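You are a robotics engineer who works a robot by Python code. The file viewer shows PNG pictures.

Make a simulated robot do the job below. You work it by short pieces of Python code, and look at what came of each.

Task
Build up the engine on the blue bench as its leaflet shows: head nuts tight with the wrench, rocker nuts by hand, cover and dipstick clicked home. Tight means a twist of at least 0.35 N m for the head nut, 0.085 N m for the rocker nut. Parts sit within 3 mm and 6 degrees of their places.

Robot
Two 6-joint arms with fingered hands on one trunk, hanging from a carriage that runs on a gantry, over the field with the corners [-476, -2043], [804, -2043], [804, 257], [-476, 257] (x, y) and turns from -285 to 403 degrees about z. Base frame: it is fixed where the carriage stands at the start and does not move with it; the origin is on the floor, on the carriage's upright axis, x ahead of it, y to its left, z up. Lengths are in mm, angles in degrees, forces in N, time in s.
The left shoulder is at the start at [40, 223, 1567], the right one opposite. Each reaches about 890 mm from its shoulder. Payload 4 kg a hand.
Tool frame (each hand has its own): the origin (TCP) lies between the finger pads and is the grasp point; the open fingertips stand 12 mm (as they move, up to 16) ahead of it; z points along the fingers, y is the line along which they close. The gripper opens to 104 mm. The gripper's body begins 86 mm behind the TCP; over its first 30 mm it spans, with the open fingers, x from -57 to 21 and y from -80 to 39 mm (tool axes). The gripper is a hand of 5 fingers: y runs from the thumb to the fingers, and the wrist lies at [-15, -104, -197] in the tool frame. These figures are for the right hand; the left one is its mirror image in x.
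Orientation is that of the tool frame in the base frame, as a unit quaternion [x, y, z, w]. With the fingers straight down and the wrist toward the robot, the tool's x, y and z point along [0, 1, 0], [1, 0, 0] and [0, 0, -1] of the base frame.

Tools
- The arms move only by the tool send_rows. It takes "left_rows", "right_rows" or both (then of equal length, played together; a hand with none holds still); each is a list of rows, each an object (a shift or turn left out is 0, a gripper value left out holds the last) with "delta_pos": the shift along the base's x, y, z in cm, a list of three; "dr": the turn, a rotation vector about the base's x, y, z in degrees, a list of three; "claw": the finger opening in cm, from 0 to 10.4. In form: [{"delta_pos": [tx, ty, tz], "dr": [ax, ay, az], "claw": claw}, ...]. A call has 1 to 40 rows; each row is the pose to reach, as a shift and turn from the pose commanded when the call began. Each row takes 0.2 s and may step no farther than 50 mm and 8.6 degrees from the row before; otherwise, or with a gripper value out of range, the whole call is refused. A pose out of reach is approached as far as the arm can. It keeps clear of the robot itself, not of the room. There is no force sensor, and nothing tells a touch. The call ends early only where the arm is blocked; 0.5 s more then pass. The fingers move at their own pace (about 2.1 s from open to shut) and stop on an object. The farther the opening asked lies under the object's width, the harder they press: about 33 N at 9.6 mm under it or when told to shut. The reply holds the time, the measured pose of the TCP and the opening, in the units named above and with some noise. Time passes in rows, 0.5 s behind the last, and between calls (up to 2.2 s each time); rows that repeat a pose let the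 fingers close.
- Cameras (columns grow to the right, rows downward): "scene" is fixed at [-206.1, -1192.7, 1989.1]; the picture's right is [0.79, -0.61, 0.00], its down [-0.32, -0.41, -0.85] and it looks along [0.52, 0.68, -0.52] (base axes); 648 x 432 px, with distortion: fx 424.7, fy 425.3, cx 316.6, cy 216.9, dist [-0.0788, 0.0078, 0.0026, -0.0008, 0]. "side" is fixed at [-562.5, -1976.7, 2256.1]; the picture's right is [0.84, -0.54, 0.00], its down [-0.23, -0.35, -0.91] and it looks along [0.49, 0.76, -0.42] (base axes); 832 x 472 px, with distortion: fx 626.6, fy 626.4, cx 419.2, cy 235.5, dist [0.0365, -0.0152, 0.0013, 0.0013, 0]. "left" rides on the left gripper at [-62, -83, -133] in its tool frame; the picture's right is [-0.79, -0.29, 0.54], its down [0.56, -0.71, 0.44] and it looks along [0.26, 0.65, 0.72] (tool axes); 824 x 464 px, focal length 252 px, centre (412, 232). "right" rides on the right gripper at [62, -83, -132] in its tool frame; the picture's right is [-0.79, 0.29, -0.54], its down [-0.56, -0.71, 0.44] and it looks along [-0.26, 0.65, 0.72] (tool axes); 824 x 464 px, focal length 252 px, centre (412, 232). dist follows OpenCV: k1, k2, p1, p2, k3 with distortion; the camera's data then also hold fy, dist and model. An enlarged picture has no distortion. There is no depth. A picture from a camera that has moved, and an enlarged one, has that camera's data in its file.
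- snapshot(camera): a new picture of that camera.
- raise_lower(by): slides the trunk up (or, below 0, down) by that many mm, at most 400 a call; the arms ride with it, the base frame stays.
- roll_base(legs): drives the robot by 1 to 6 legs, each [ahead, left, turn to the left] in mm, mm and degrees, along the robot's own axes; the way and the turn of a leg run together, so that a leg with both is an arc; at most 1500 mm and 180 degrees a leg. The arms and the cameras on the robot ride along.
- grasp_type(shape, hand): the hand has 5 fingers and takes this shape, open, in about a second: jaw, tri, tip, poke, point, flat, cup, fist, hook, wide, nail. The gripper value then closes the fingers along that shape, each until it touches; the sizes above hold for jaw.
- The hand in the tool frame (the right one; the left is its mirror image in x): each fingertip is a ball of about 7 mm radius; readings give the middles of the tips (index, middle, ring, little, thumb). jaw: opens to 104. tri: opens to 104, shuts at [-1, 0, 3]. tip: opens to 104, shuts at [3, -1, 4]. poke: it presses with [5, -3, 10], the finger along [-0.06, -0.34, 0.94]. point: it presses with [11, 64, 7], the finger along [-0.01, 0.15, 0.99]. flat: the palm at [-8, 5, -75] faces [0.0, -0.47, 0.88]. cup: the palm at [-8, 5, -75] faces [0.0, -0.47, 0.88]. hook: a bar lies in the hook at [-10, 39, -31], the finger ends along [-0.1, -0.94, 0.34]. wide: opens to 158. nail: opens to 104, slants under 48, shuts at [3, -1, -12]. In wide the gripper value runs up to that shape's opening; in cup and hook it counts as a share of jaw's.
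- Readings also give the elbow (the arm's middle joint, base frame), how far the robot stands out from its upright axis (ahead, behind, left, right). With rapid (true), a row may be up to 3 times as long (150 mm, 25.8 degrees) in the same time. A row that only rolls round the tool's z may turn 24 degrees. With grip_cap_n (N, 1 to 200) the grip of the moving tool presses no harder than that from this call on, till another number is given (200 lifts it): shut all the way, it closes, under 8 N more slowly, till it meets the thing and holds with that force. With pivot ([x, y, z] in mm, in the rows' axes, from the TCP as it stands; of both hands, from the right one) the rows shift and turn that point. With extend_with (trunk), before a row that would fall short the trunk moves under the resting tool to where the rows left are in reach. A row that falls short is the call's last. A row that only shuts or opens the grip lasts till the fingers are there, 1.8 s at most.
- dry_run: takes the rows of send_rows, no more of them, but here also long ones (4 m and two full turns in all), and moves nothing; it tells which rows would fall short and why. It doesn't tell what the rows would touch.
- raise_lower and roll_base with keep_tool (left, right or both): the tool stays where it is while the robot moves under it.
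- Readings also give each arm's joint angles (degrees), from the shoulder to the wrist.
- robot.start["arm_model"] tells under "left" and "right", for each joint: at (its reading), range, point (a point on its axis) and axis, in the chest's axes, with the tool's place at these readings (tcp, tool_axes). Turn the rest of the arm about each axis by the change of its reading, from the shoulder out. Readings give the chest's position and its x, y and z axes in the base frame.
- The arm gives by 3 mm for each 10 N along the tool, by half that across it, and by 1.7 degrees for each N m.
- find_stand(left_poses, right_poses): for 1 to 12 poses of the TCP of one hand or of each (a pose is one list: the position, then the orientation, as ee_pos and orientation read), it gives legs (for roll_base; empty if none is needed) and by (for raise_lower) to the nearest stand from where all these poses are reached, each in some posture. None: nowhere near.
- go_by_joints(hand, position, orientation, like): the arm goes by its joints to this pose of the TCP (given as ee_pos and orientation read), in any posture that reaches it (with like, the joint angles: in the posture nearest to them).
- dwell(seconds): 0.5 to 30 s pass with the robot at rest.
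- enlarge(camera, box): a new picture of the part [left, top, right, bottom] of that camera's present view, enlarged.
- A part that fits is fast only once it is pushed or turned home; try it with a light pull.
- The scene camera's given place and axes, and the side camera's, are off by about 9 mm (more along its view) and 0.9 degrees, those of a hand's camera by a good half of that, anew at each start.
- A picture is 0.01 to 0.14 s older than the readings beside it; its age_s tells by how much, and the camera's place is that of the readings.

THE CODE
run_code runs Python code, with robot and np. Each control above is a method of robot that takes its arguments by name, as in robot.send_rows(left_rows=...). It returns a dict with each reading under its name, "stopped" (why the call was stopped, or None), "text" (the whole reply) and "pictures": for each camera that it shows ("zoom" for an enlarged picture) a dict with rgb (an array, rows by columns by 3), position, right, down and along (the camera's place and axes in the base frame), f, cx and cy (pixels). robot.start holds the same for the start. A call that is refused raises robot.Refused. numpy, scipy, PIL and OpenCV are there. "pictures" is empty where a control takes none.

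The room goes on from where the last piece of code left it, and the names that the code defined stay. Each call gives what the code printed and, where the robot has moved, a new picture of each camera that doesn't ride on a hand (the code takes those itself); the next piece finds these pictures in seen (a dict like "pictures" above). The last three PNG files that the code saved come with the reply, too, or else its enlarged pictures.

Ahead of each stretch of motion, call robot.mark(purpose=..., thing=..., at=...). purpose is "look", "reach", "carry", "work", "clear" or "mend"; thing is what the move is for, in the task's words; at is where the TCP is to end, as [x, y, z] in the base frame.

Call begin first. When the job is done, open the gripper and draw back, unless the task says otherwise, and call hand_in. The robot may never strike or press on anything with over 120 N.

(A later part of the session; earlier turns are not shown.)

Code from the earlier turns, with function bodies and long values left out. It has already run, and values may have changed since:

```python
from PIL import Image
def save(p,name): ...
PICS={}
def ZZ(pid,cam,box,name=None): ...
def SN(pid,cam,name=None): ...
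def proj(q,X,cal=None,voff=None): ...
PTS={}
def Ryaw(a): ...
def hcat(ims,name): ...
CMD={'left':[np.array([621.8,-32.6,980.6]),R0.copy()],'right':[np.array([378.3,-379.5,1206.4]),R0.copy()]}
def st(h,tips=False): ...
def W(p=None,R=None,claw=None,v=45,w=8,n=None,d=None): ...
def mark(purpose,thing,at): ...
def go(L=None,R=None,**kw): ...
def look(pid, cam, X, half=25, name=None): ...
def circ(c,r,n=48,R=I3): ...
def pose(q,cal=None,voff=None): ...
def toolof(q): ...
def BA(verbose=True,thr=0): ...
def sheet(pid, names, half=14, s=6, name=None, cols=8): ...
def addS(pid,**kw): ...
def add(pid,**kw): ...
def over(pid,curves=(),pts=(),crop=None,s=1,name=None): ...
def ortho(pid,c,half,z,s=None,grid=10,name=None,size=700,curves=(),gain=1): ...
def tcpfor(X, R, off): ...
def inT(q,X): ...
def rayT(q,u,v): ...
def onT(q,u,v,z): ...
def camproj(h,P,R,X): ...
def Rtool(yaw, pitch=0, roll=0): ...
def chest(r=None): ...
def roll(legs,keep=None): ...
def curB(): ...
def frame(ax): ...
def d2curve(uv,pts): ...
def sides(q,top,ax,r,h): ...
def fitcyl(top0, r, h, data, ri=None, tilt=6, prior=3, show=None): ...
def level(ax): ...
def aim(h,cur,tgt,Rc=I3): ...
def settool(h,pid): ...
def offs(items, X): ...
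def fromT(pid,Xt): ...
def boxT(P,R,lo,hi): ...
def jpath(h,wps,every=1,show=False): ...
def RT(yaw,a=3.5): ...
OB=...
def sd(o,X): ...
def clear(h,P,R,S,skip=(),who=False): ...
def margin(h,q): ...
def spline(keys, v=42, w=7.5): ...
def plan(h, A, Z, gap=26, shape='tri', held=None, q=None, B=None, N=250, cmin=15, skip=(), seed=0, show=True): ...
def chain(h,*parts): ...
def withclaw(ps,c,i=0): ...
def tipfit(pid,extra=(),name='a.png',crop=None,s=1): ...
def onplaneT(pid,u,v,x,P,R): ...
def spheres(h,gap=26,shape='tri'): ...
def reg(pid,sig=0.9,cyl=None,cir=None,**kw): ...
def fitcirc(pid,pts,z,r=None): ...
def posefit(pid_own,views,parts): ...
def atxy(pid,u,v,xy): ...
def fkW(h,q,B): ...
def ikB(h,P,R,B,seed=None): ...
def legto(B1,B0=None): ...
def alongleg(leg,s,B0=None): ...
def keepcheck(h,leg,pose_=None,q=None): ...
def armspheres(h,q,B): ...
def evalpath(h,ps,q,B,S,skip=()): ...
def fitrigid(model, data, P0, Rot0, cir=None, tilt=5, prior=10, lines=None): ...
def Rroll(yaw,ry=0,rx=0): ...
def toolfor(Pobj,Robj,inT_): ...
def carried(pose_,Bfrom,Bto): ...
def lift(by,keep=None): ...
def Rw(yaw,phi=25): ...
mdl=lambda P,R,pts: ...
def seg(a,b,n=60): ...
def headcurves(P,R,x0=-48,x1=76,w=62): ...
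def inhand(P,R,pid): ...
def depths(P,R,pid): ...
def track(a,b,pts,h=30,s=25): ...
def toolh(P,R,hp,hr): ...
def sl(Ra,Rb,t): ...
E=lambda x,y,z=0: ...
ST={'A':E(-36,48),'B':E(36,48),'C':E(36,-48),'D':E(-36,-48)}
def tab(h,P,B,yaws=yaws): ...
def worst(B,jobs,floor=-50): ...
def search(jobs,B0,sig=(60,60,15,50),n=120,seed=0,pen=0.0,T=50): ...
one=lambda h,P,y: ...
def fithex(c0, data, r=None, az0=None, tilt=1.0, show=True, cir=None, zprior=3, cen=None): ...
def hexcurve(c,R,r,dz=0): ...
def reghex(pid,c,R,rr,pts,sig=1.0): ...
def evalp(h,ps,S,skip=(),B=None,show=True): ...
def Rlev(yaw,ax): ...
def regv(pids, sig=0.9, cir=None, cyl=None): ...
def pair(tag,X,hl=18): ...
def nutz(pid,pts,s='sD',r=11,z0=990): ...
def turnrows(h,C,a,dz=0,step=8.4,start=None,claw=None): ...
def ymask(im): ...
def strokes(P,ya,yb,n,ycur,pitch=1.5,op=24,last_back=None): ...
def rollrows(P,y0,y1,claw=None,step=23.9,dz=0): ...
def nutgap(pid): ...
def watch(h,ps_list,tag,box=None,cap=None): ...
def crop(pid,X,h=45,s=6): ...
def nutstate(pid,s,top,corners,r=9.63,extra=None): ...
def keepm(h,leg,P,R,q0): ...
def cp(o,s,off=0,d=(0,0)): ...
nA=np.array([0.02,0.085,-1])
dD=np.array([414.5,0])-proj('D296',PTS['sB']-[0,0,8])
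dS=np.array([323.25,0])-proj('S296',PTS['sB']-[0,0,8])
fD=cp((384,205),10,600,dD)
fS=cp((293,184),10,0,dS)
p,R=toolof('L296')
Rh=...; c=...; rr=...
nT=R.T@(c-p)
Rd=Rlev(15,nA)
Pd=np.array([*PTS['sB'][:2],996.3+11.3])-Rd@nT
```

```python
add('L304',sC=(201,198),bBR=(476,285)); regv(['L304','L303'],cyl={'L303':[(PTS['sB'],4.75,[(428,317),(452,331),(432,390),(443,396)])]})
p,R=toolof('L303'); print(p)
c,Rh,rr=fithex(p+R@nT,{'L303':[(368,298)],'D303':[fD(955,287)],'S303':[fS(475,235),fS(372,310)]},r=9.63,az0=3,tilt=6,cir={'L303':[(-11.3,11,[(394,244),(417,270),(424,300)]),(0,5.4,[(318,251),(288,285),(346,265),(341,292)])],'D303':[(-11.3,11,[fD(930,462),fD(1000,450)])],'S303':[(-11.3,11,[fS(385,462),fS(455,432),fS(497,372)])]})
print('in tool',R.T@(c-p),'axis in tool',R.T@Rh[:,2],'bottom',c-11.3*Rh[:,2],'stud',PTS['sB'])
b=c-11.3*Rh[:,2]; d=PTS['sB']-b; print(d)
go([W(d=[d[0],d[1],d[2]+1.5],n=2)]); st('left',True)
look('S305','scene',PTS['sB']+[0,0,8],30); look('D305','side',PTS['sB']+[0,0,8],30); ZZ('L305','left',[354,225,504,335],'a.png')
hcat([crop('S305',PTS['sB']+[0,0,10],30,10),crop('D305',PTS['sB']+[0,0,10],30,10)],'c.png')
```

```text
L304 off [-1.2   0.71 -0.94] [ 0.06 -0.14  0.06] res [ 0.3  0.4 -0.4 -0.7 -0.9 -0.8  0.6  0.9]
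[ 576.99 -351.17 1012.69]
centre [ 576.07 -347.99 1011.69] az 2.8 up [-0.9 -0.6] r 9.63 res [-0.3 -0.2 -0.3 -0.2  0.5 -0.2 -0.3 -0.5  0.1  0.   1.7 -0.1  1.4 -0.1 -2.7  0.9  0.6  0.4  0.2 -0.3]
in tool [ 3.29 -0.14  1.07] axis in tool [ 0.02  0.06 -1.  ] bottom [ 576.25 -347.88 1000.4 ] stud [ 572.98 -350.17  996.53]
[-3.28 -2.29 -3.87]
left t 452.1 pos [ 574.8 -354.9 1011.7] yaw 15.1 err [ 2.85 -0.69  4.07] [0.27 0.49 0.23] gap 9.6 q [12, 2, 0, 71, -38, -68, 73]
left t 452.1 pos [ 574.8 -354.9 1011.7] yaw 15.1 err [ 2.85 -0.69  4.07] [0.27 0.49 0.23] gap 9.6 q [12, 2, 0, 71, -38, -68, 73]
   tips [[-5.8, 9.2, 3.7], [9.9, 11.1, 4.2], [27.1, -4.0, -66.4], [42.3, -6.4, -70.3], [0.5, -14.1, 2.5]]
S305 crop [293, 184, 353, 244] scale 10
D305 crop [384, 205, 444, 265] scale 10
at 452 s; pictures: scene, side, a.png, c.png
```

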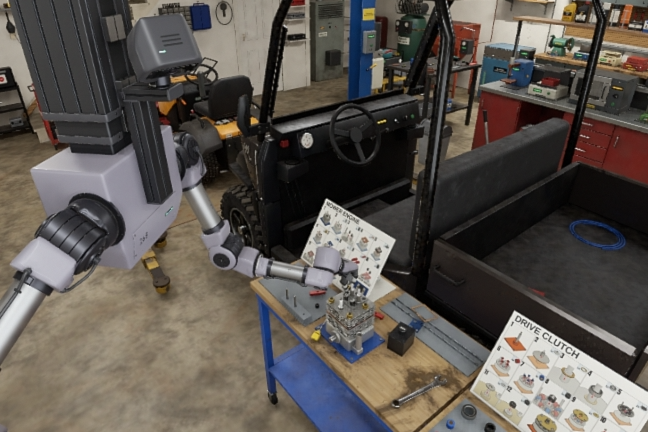

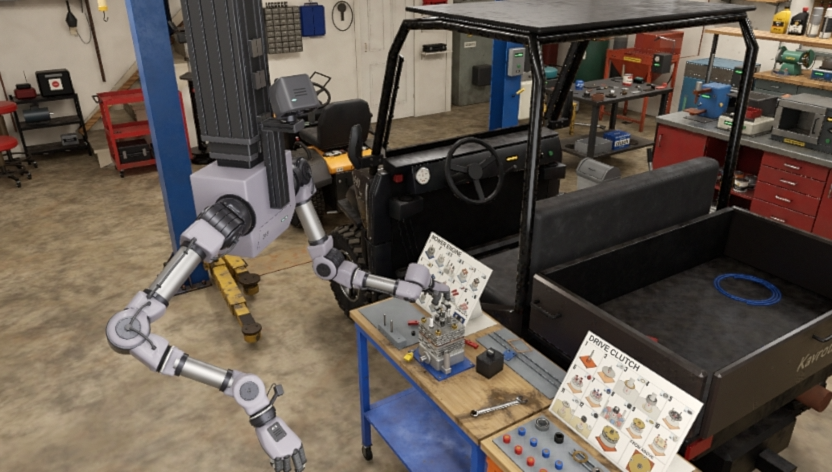

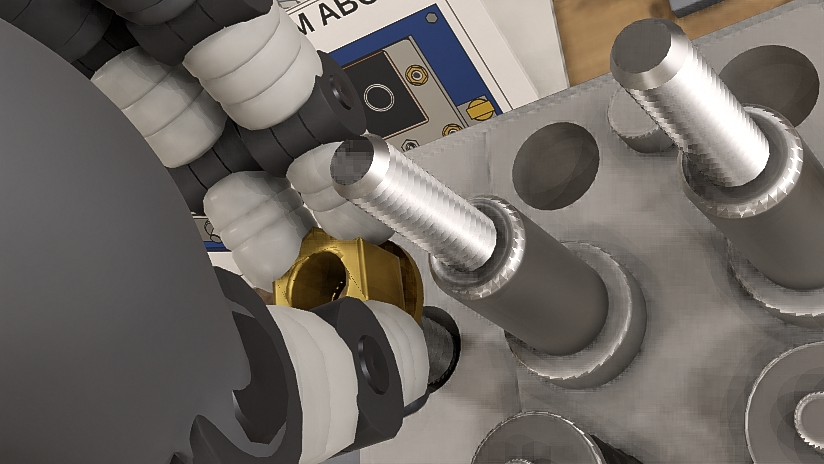

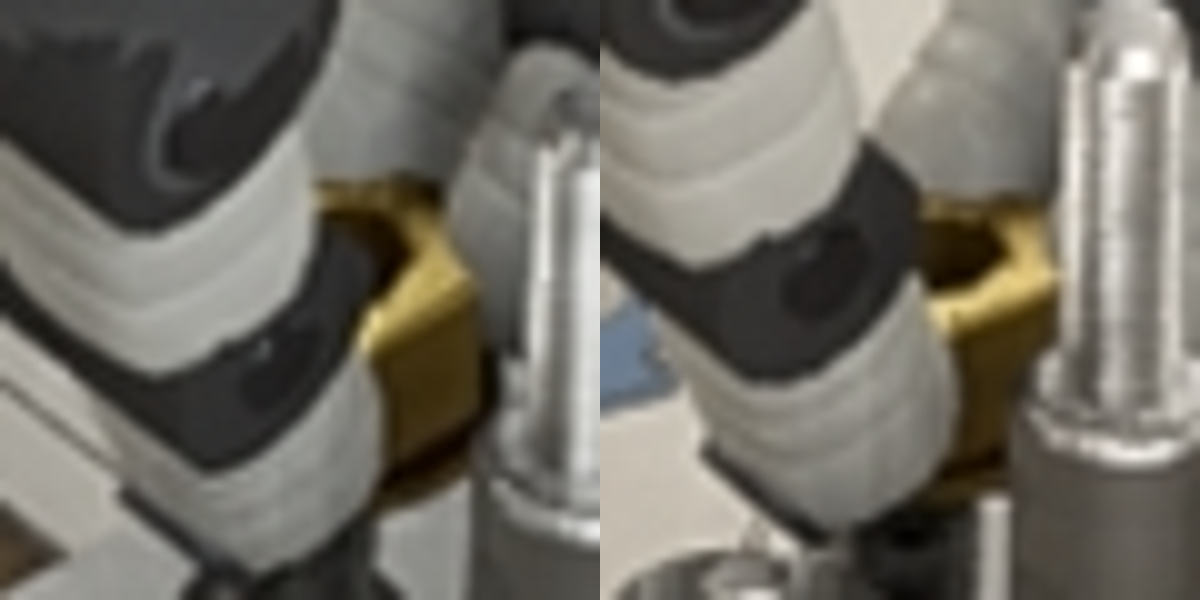

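```python
go([W(d=[0.3,0.6,-3],n=1),W(d=[0,0,-5],n=2),W(d=[0,0,-7],n=2)]); st('left',True)
look('S306','scene',PTS['sB']+[0,0,8],30); look('D306','side',PTS['sB']+[0,0,8],30); ZZ('L306','left',[354,225,504,335],'a.png')
hcat([crop('S306',PTS['sB']+[0,0,0],30,10),crop('D306',PTS['sB']+[0,0,0],30,10)],'c.png')
```

```text
left t 453.5 pos [ 574.1 -354.1  999.4] yaw 15.1 err [ 1.85 -0.49  6.77] [0.13 0.31 0.15] gap 9.2 q [12, 2, 0, 68, -39, -66, 75]
left t 453.5 pos [ 574.1 -354.1  999.4] yaw 15.1 err [ 1.85 -0.49  6.77] [0.13 0.31 0.15] gap 9.2 q [12, 2, 0, 68, -39, -66, 75]
   tips [[-5.8, 9.2, 3.7], [9.9, 10.4, 4.1], [27.1, -4.0, -66.4], [42.3, -6.4, -70.3], [-1.3, -13.8, 3.6]]
S306 crop [293, 197, 353, 257] scale 10
D306 crop [384, 218, 444, 278] scale 10
at 453 s; pictures: scene, side, a.png, c.png
```

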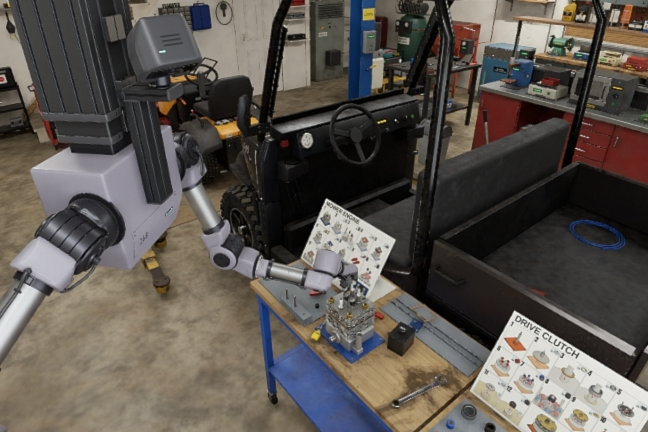

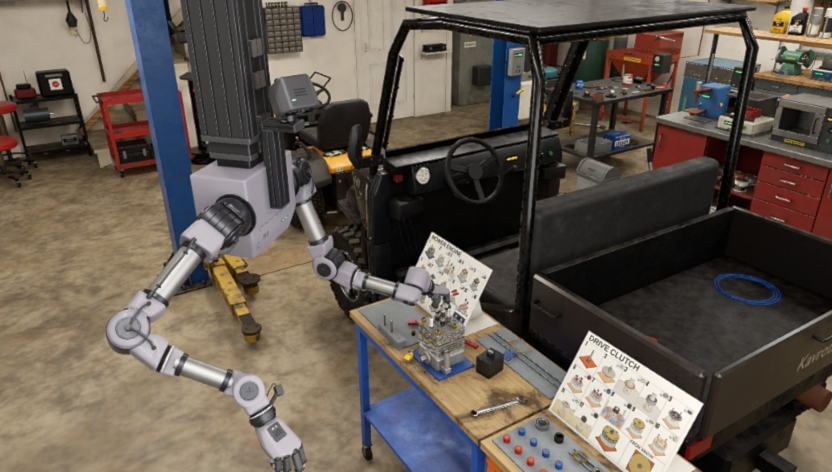

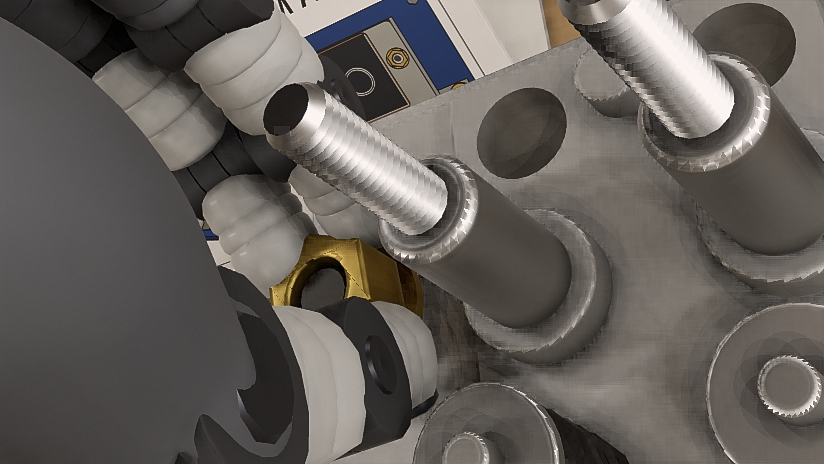

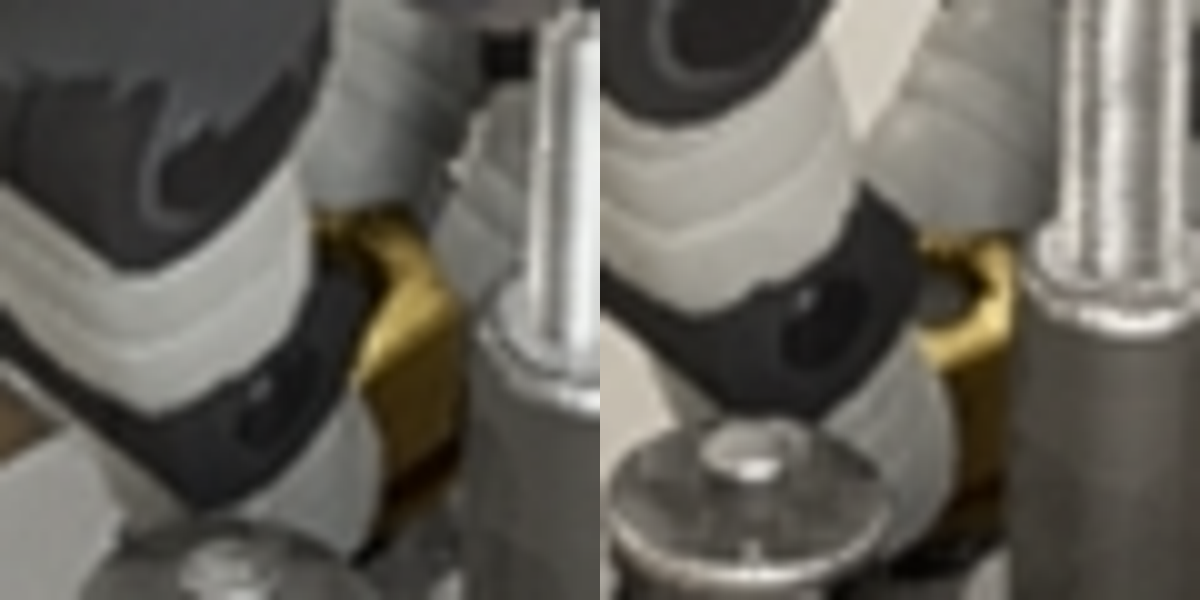

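```python
mark('work','head nut',(ST['B']+[0,0,15]).tolist())
ps=turnrows('left',PTS['sB']+[-2,0.5,0],-42,dz=1.5)
PB=np.array([PTS['sB'][0]-1.2,PTS['sB'][1]+0.7,996.5])
ps+=[(ps[-1][0],ps[-1][1],23),(PB,Ryaw(-25),23)]+rollrows(PB,-25,0)
go(ps,cap=12); st('left',True)
ZZ('L307','left',[354,225,504,335],'a.png')
```

```text
left t 456.6 pos [ 576.6 -348.3 1001.2] yaw 0.0 err [4.82 1.17 4.7 ] [0. 0. 0.] gap 23.6 q [9, 6, 0, 76, -24, -61, 56]
left t 456.6 pos [ 576.6 -348.3 1001.2] yaw 0.0 err [4.82 1.17 4.7 ] [0. 0. 0.] gap 23.6 q [9, 6, 0, 76, -24, -61, 56]
   tips [[-7.2, 18.2, 4.6], [10.3, 19.0, 4.1], [25.9, -7.1, -55.5], [42.4, -9.9, -61.9], [-0.2, -20.1, 2.8]]
at 457 s; pictures: scene, side, a.png
```

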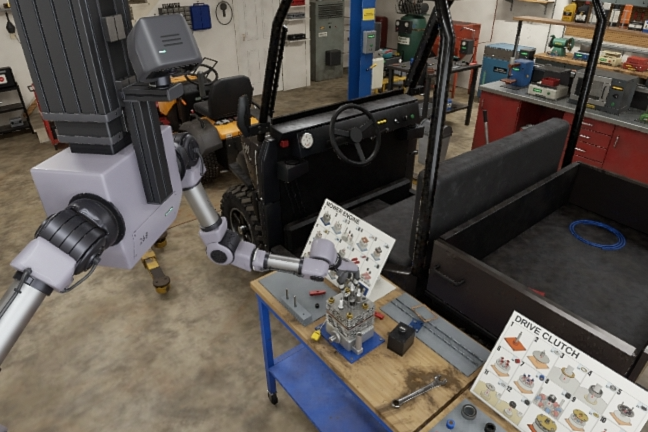

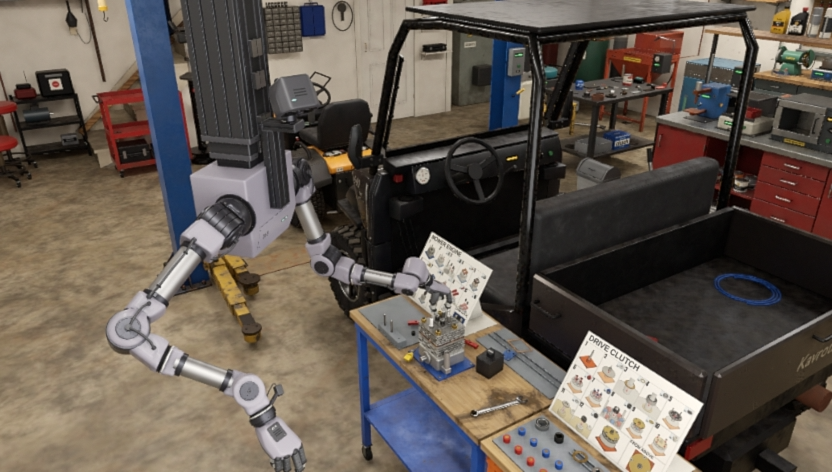

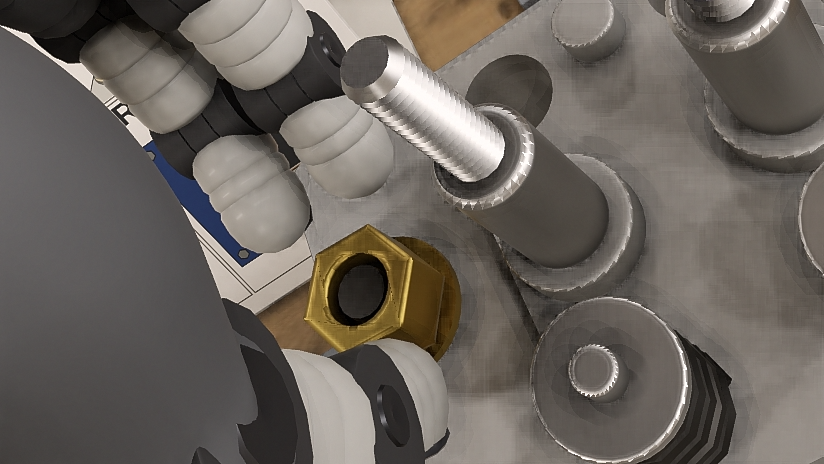

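```python
z,az=nutstate('L307','sB',(361,289),[(369,224),(413,257),(402,328),(304,317),(317,255)],extra=dict(Fv1=(593,370),Fr1=(364,62)))
p,R=toolof('L307'); d=np.array([*PTS['sB'][:2],z-1.0])-p; print(d)
PB=CMD['left'][0]+d
ps=[(PB,Ryaw(7),None)]+strokes(PB,48,-34,3,7,op=23); PB2=PB-[0,0,1]
ps+=[(PB2,Ryaw(-27),None)]+strokes(PB2,48,-34,3,-27,op=23,last_back=0)
go(ps,cap=12); st('left',True)
ZZ('L308','left',[354,225,504,335],'a.png')
```

```text
L307 off [-2.17  0.79  0.29] [ 0.05 -0.   -0.03] res [-0.4 -0.5 -0.3  0.9  0.6 -0.2]
nut top - stud top 0.63 az 26.8 rms 1.6 tool-stud [3.  1.9 2.9]
[-3.   -1.89 -3.92]
left t 481.0 pos [ 573.7 -350.6  996.8] yaw -0.1 err [4.92 0.76 5.22] [ 0.    0.32 -0.08] gap 21.8 q [9, 6, 0, 75, -24, -60, 56]
left t 481.0 pos [ 573.7 -350.6  996.8] yaw -0.1 err [4.92 0.76 5.22] [ 0.    0.32 -0.08] gap 21.8 q [9, 6, 0, 75, -24, -60, 56]
   tips [[-7.1, 19.0, 3.9], [10.3, 19.0, 4.1], [26.2, -7.8, -54.9], [42.4, -9.9, -61.9], [-0.2, -20.1, 2.8]]
at 481 s; pictures: scene, side, a.png
```

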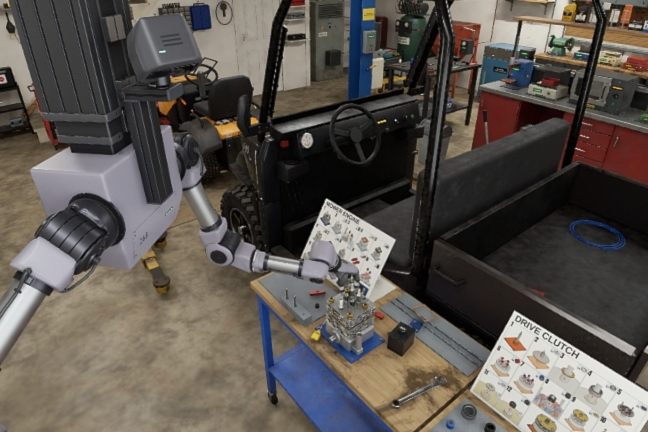

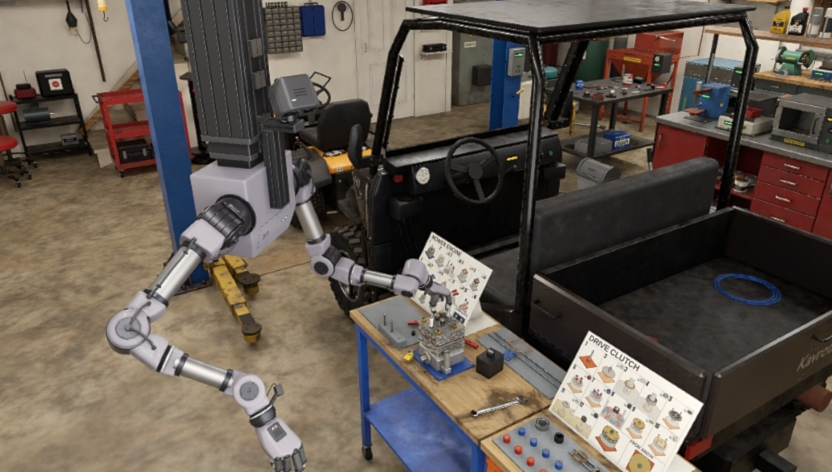

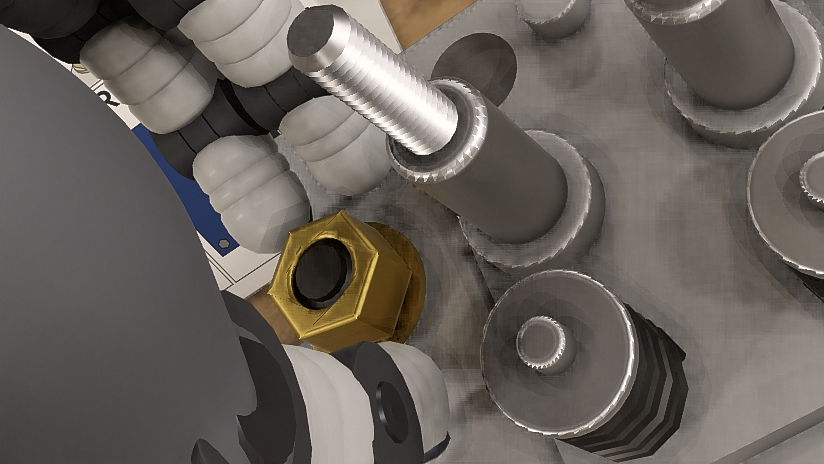

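```python
z,az=nutstate('L308','sB',(320,272),[(342,209),(380,252),(356,318),(300,338),(267,292),(289,231)],extra=dict(Fv1=(540,343),Fr1=(310,31)))
p,R=toolof('L308'); d=np.array([*PTS['sB'][:2],max(z-0.6,994.0)])-p; print(d); d[:2]*=.6
PB=CMD['left'][0]+d
ps=[(PB,Ryaw(7),None)]+strokes(PB,48,-32,4,7,op=24); PB2=PB-[0,0,0.9]
ps+=[(PB2,Ryaw(-25),None)]+strokes(PB2,47,-30,4,-25,op=24,last_back=0)
go(ps,cap=12); st('left',True)
ZZ('L309','left',[354,225,504,335],'a.png')
```

```text
L308 off [-1.33  0.62 -0.21] [-0.03 -0.   -0.03] res [ 0.6 -4.1 -0.   0.8 -0.4  0.2]
nut top - stud top -0.72 az 17.6 rms 3.3 tool-stud [-0.5 -0.7 -0.9]
[0.49 0.65 0.29]
left t 512.9 pos [ 575.1 -351.8  996.9] yaw -0.0 err [ 6.03 -0.83  5.93] [-0.16  0.16  0.  ] gap 24.8 q [9, 6, 0, 75, -24, -60, 56]
left t 512.9 pos [ 575.1 -351.8  996.9] yaw -0.0 err [ 6.03 -0.83  5.93] [-0.16  0.16  0.  ] gap 24.8 q [9, 6, 0, 75, -24, -60, 56]
   tips [[-7.3, 18.2, 4.1], [10.3, 19.0, 4.1], [25.2, -7.0, -56.0], [42.1, -8.6, -61.7], [0.4, -19.5, 2.2]]
at 513 s; pictures: scene, side, a.png
```

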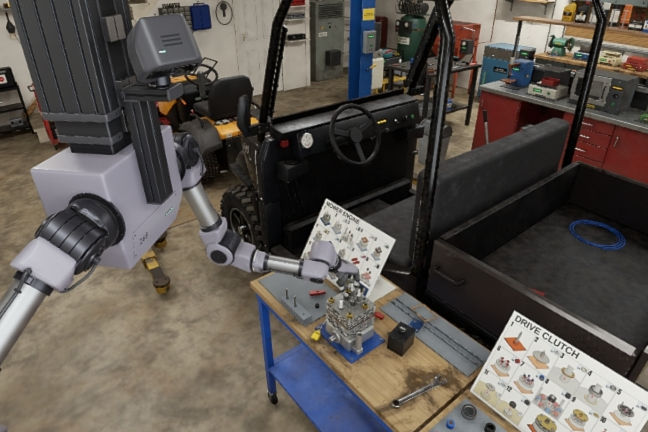

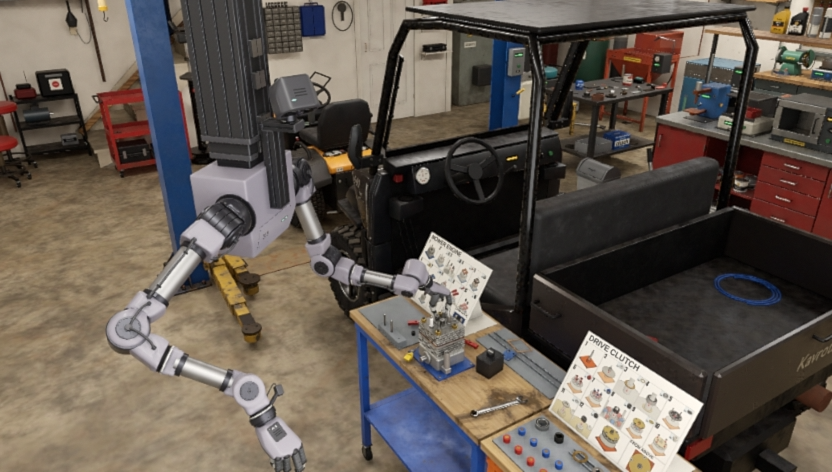

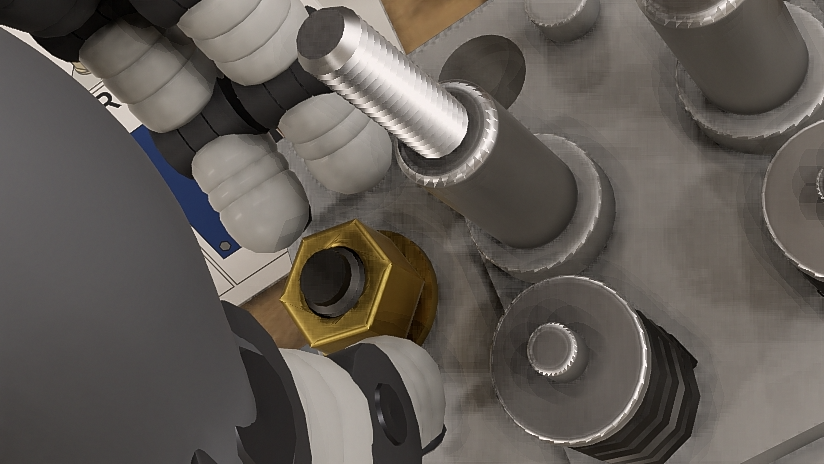

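```python
z,az=nutstate('L309','sB',(326,277),[(356,219),(393,264),(369,331),(313,348),(279,300),(303,239)],extra=dict(Fv1=(552,349),Fr1=(320,34)))
p,R=toolof('L309'); d=np.array([*PTS['sB'][:2],993.6])-p; print(d); d[:2]*=.6
PB=CMD['left'][0]+d
ps=[(PB,Ryaw(7),None)]+strokes(PB,46,-28,4,7,op=24,last_back=0)
go(ps,cap=12); st('left',True)
ZZ('L310','left',[354,225,504,335],'a.png')
```

```text
L309 off [-0.51  2.43  0.09] [-0.01 -0.01 -0.04] res [ 0.7 -4.8 -0.3  1.1 -0.2  0.1]
nut top - stud top -2.88 az 16.0 rms 4.8 tool-stud [0.8 0.2 1. ]
[-0.8  -0.18 -1.08]
left t 529.7 pos [ 572.3 -351.8  994.3] yaw 0.0 err [ 3.71 -0.73  4.41] [0.08 0.08 0.  ] gap 24.5 q [9, 6, 0, 75, -25, -60, 56]
left t 529.7 pos [ 572.3 -351.8  994.3] yaw 0.0 err [ 3.71 -0.73  4.41] [0.08 0.08 0.  ] gap 24.5 q [9, 6, 0, 75, -25, -60, 56]
   tips [[-7.3, 18.2, 4.1], [10.3, 19.0, 4.1], [25.7, -6.7, -55.5], [42.1, -8.6, -61.7], [0.3, -19.8, 3.3]]
at 530 s; pictures: scene, side, a.png
```

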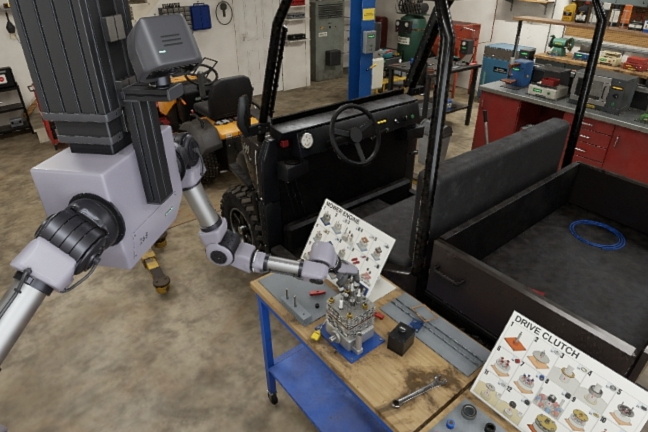

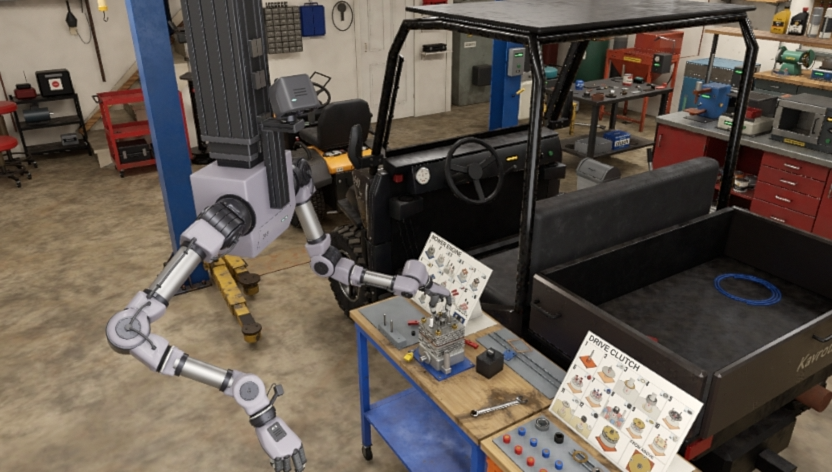

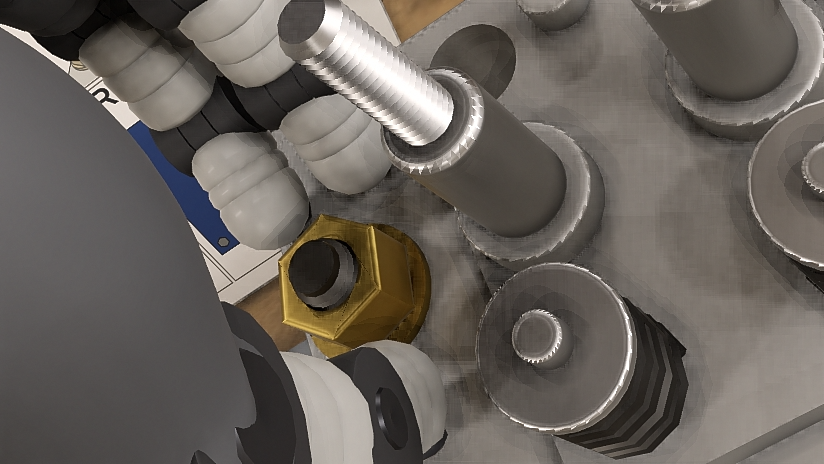

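```python
z,az=nutstate('L310','sB',(314,268),[(321,212),(374,224),(381,290),(335,341),(283,322),(278,260)])
PB=CMD['left'][0]+[0.3,0.3,0]
ps=[(PB,Ryaw(7),None)]+strokes(PB,46,-28,1,7,op=24,last_back=0)
go(ps,cap=12); st('left',True)
ZZ('L311','left',[354,225,504,335],'a.png')
```

```text
L310 off [-0.97  0.05 -0.48] [-0.    0.02  0.01] res [0.1 0.1]
nut top - stud top -3.46 az 46.8 rms 1.6 tool-stud [ 0.5 -0.6 -0.5]
left t 534.0 pos [ 573.5 -350.2  993.1] yaw -0.2 err [4.61 0.57 3.21] [-0.08  0.41 -0.16] gap 25.3 q [9, 6, 0, 75, -24, -60, 56]
left t 534.0 pos [ 573.5 -350.2  993.1] yaw -0.2 err [4.61 0.57 3.21] [-0.08  0.41 -0.16] gap 25.3 q [9, 6, 0, 75, -24, -60, 56]
   tips [[-7.3, 18.2, 4.1], [10.3, 19.0, 4.1], [25.8, -7.6, -56.5], [42.1, -8.6, -61.7], [0.3, -19.8, 3.3]]
at 534 s; pictures: scene, side, a.png
```

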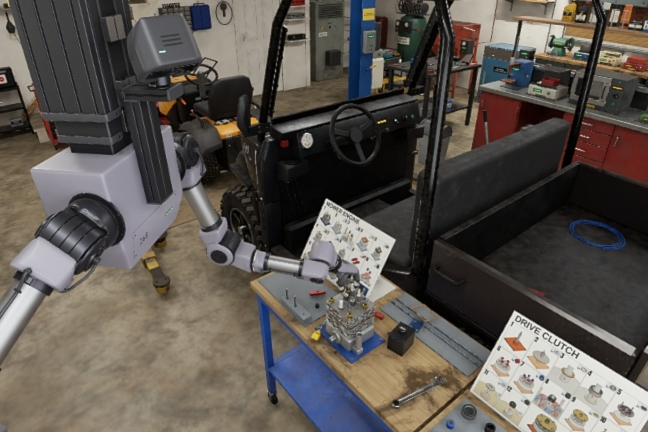

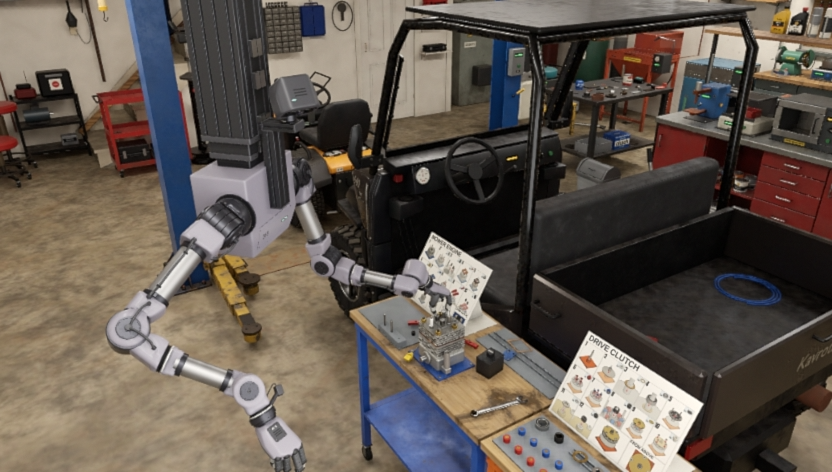

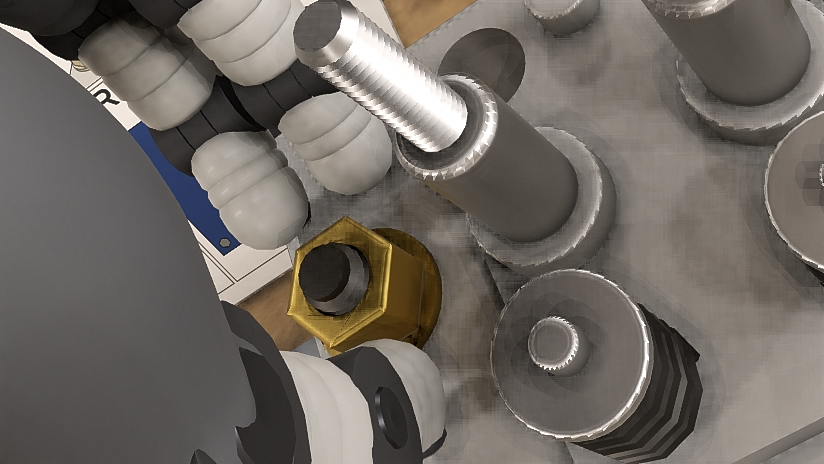

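```python
z,az=nutstate('L311','sB',(324,273),[(346,214),(393,243),(386,311),(332,347),(287,312),(296,249)])
PB=CMD['left'][0].copy()
ps=[(PB,Ryaw(7),None)]+strokes(PB,46,-28,1,7,op=24,last_back=0)
go(ps,cap=12); st('left',True)
ZZ('L312','left',[354,225,504,335],'a.png')
```

```text
L311 off [-0.04  0.55  0.23] [ 0.01 -0.    0.  ] res [-0.1  0. ]
nut top - stud top -3.78 az 31.9 rms 1.7 tool-stud [1.8 0.5 0.2]
left t 538.3 pos [ 572.6 -351.7  993.7] yaw -0.1 err [ 3.71 -0.93  3.81] [-0.08  0.24 -0.08] gap 22.3 q [8, 6, 0, 75, -24, -60, 56]
left t 538.3 pos [ 572.6 -351.7  993.7] yaw -0.1 err [ 3.71 -0.93  3.81] [-0.08  0.24 -0.08] gap 22.3 q [8, 6, 0, 75, -24, -60, 56]
   tips [[-7.3, 18.2, 4.1], [10.3, 19.0, 4.1], [25.8, -7.6, -56.5], [42.1, -8.6, -61.7], [0.3, -19.8, 3.3]]
at 538 s; pictures: scene, side, a.png
```

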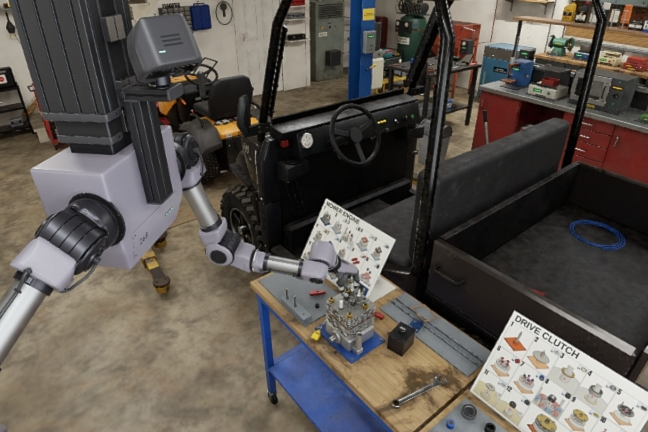

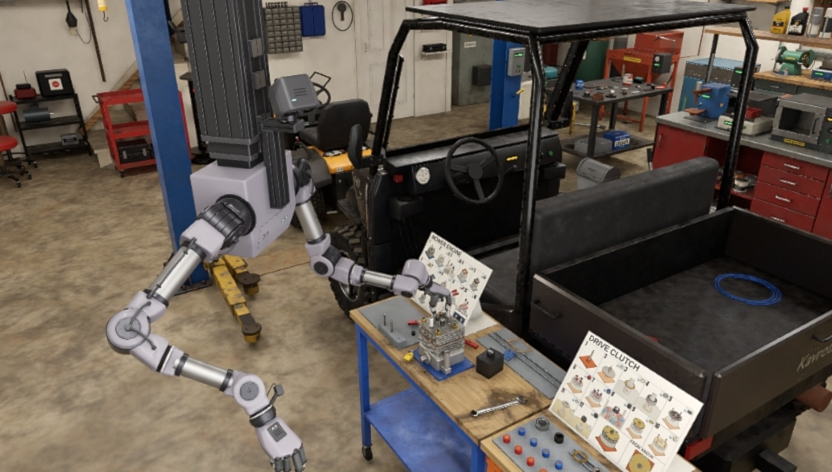

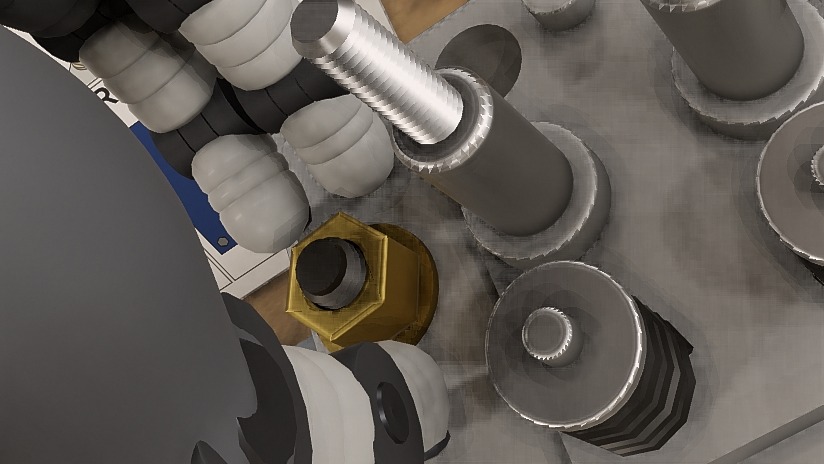

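```python
z,az=nutstate('L312','sB',(321,267),[(341,211),(389,236),(385,303),(333,341),(286,309),(293,246)])
nutstate('L292','sA',(325,260),[(356,204),(396,242),(381,311),(324,336),(287,293),(302,231)])
ims=[Image.fromarray(PICS[k]['rgb']).crop((int(u-70),int(v-80),int(u+130),int(v+100))).resize((600,540),Image.BICUBIC) for k,(u,v) in (('L311',(324,273)),('L312',(321,267)),('L292',(325,260)))]
hcat(ims,'a.png')
look('S313','scene',(565,-722,825),60,'b.png'); look('D313','side',(565,-722,825),60,'c.png')
```

```text
L312 off [-0.51 -0.28 -0.46] [-0.01  0.01  0.  ] res [0.1 0. ]
nut top - stud top -4.05 az 34.4 rms 1.6 tool-stud [ 0.3 -0.   1.2]
L292 off [-1.01 -0.04 -0.55] [-0.    0.02  0.01] res [0.1 0.1]
nut top - stud top -4.09 az 22.9 rms 1.5 tool-stud [-0.2  1.1  1. ]
at 538 s; pictures: a.png, b.png, c.png
```

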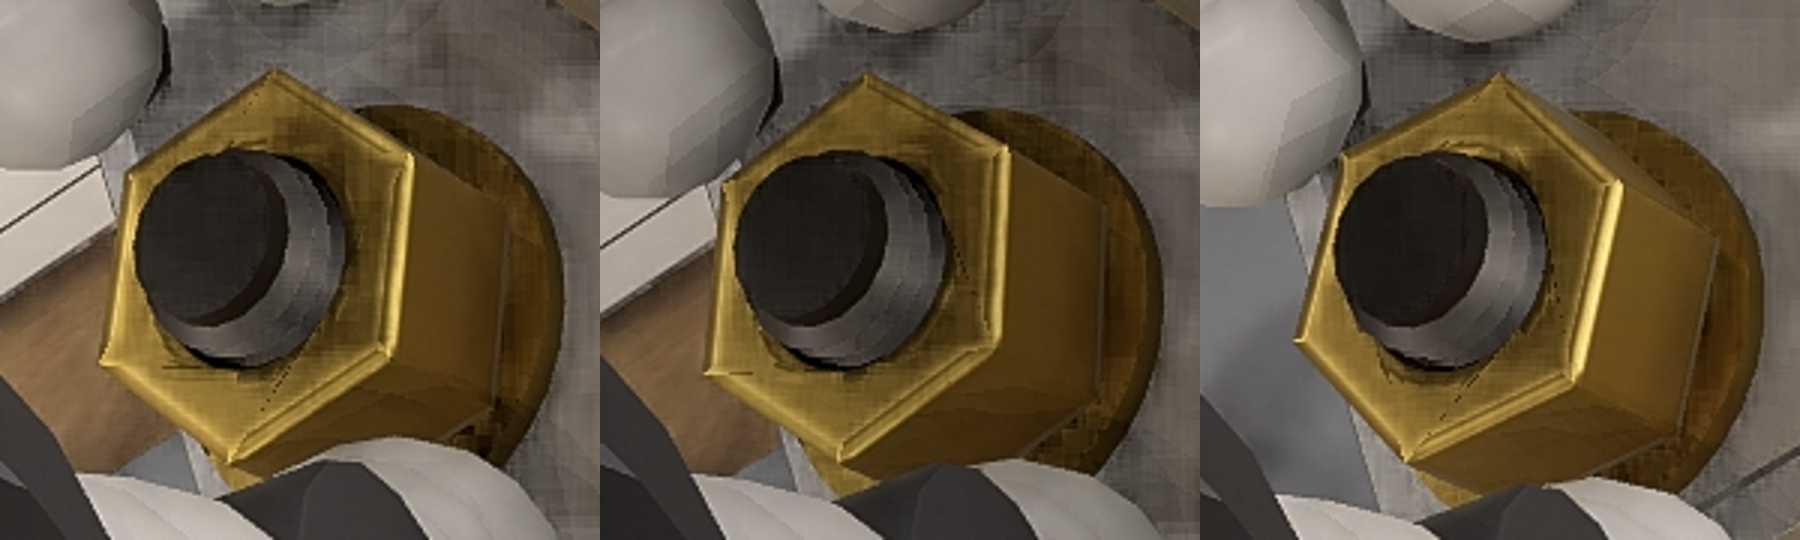

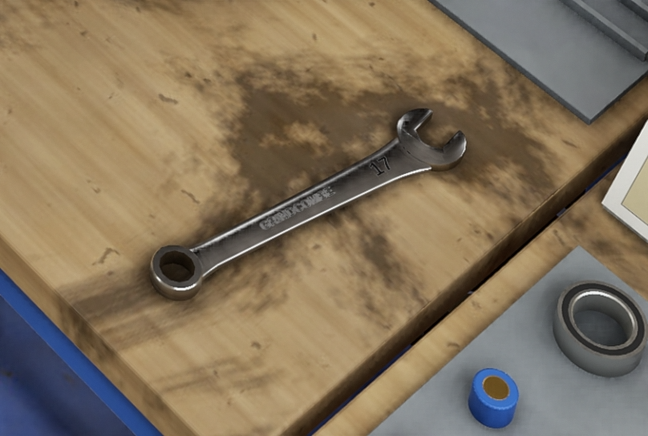

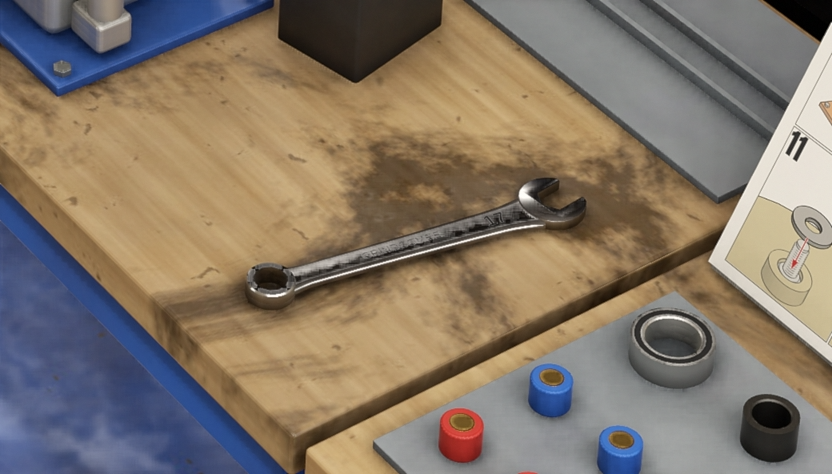

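```python
import inspect
names=['SN','ZZ','look','save','crop','W','go','dry','chain','spline','evalp','turnrows','search','one','tab','keepcheck','roll','lift','legto','carried','Ryaw','Rtool','Rlev','regv','reg','tri','onz','proj','clear','spheres','sync','st','mark','withclaw','ikB','curB']
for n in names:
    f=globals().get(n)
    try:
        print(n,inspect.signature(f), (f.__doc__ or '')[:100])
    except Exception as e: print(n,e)
print(OB.keys() if isinstance(OB,dict) else OB)
print(list(PICS.keys())[-20:])
st()
```

```text
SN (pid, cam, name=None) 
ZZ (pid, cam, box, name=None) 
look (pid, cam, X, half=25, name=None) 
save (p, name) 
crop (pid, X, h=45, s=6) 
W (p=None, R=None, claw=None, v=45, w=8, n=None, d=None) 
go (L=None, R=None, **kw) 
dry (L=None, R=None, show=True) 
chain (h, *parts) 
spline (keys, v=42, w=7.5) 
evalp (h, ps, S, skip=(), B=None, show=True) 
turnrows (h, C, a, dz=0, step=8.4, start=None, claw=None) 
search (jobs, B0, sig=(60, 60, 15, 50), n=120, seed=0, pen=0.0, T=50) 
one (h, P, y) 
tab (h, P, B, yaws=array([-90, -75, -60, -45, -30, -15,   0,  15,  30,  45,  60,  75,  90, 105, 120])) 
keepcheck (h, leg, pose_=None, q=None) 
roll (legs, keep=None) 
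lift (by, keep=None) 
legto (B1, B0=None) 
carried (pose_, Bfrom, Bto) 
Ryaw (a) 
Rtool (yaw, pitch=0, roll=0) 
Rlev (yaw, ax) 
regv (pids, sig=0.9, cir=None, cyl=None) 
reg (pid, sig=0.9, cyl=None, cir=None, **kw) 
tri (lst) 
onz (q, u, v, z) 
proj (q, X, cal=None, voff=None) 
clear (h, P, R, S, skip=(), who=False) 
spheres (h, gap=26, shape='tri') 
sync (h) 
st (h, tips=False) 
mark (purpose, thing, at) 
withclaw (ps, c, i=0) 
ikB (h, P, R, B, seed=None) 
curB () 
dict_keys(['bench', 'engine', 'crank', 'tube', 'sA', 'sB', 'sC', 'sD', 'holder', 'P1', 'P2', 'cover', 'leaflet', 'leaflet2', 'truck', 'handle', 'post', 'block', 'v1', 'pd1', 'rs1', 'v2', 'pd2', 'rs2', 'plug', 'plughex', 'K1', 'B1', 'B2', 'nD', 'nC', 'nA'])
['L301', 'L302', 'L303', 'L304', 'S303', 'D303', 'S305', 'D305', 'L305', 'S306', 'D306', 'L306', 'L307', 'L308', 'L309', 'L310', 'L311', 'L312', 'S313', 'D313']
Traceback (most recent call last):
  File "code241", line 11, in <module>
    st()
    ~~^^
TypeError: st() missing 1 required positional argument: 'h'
at 538 s; pictures: none, as the robot has not moved
```

```python
st('left');st('right')
```

```text
left t 538.3 pos [ 572.6 -351.7  993.7] yaw -0.1 err [ 3.71 -0.93  3.81] [-0.08  0.24 -0.08] gap 22.3 q [8, 6, 0, 75, -24, -60, 56]
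right t 538.3 pos [-212.4 -848.6 1081. ] yaw -68.9 err [ 1.36 -0.38  1.2 ] [ 0.04 -0.11  0.03] gap 25.1 q [-38, 60, 0, 108, 13, -39, 63]
at 538 s; pictures: none, as the robot has not moved
```

```python
SN('S400','scene','a.png')
look('S401','scene',(563,-722,830),half=45,name='b.png')
look('D401','side',(563,-722,830),half=45,name='c.png')
```

```text
at 538 s; pictures: a.png, b.png, c.png
```

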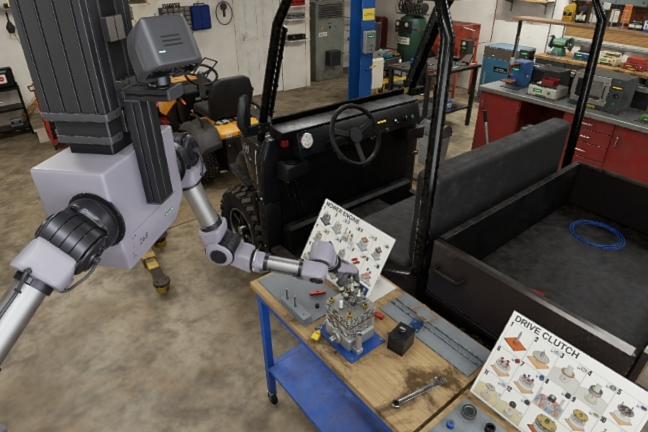

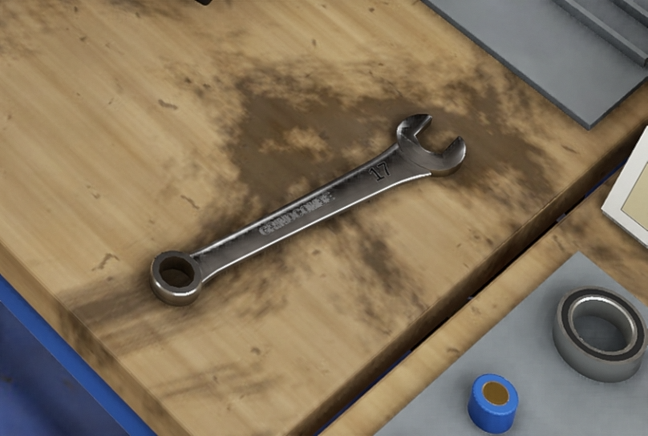

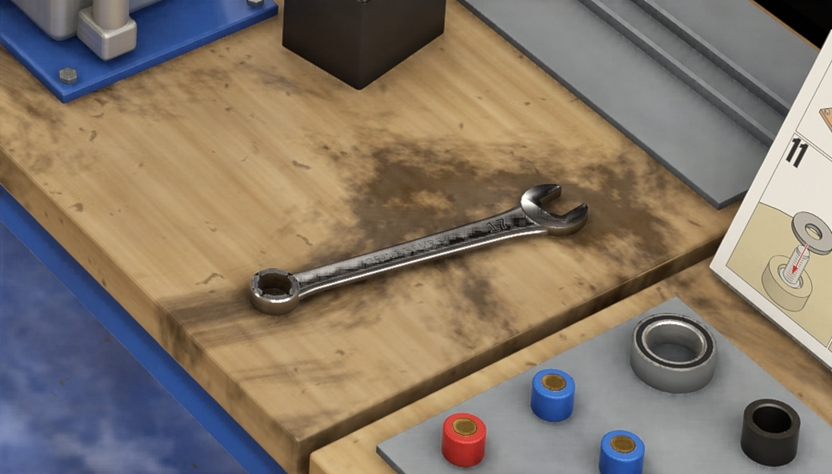

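```python
a=crop('S401',(472,-706,828),h=45,s=6); b=crop('D401',(472,-706,828),h=45,s=6)
hcat([a,b],'a.png')
a=crop('S401',(655,-738,825),h=55,s=5); b=crop('D401',(655,-738,825),h=55,s=5)
hcat([a,b],'b.png')
save(PICS['R205'],'c.png')
import glob,os
print(sorted(glob.glob('*.png')))
print([ (k,PICS[k]['cam'],round(PICS[k]['f'])) for k in PICS][:80])
```

```text
S401 crop [129, 227, 219, 317] scale 6
D401 crop [229, 241, 319, 331] scale 6
S401 crop [379, 85, 489, 195] scale 5
D401 crop [503, 151, 613, 261] scale 5
['a.png', 'b.png', 'c.png']
[('S1', 'side', 3718), ('S2', 'side', 3722), ('S3', 'side', 3718), ('C1', 'scene', 2456), ('C2', 'scene', 2421), ('C3', 'scene', 1790), ('C4', 'scene', 2211), ('R1', 'right', 585), ('R2', 'right', 835), ('L0', 'left', 252), ('S4', 'side', 3978), ('L1', 'left', 900), ('L2', 'left', 532), ('S5', 'side', 2476), ('C5', 'scene', 1537), ('R0', 'right', 252), ('R3', 'right', 2339), ('R4', 'right', 1949), ('L3', 'left', 1949), ('L4', 'left', 1670), ('L5', 'left', 835), ('R5', 'right', 1670), ('L10', 'left', 252), ('L11', 'left', 252), ('L12', 'left', 252), ('L13', 'left', 252), ('_t', 'side', 627), ('L14', 'left', 835), ('L15', 'left', 835), ('L16', 'left', 974), ('L17', 'left', 1169), ('L18', 'left', 585), ('R6', 'right', 1357), ('L19', 'left', 1169), ('L20', 'left', 1169), ('R7', 'right', 585), ('L21', 'left', 650), ('S6', 'side', 3718), ('R8', 'right', 1499), ('L22', 'left', 1499), ('C7', 'scene', 2509), ('R9', 'right', 1499), ('L23', 'left', 1499), ('R10', 'right', 1146), ('L24', 'left', 1499), ('R11', 'right', 865), ('C8', 'scene', 2509), ('S7', 'side', 3718), ('R12', 'right', 1494), ('L25', 'left', 1499), ('C9', 'scene', 2507), ('R13', 'right', 1494), ('L26', 'left', 1499), ('L27', 'left', 1499), ('L28', 'left', 252), ('L29', 'left', 1499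), ('R14', 'right', 1494), ('L30', 'left', 1499), ('C10', 'scene', 2478), ('R15', 'right', 1494), ('L31', 'left', 1499), ('R16', 'right', 1494), ('L32', 'left', 1499), ('R17', 'right', 1483), ('R18', 'right', 1494), ('L33', 'left', 1499), ('R19', 'right', 532), ('C11', 'scene', 2478), ('S8', 'side', 3718), ('L34', 'left', 1499), ('L35', 'left', 418), ('L36', 'left', 1499), ('R20', 'right', 1494), ('L37', 'left', 1499), ('C12', 'scene', 2480), ('R21', 'right', 1494), ('L38', 'left', 1499), ('R22', 'right', 1494), ('L39', 'left', 1499), ('R23', 'right', 1494)]
at 538 s; pictures: a.png, b.png, c.png
```

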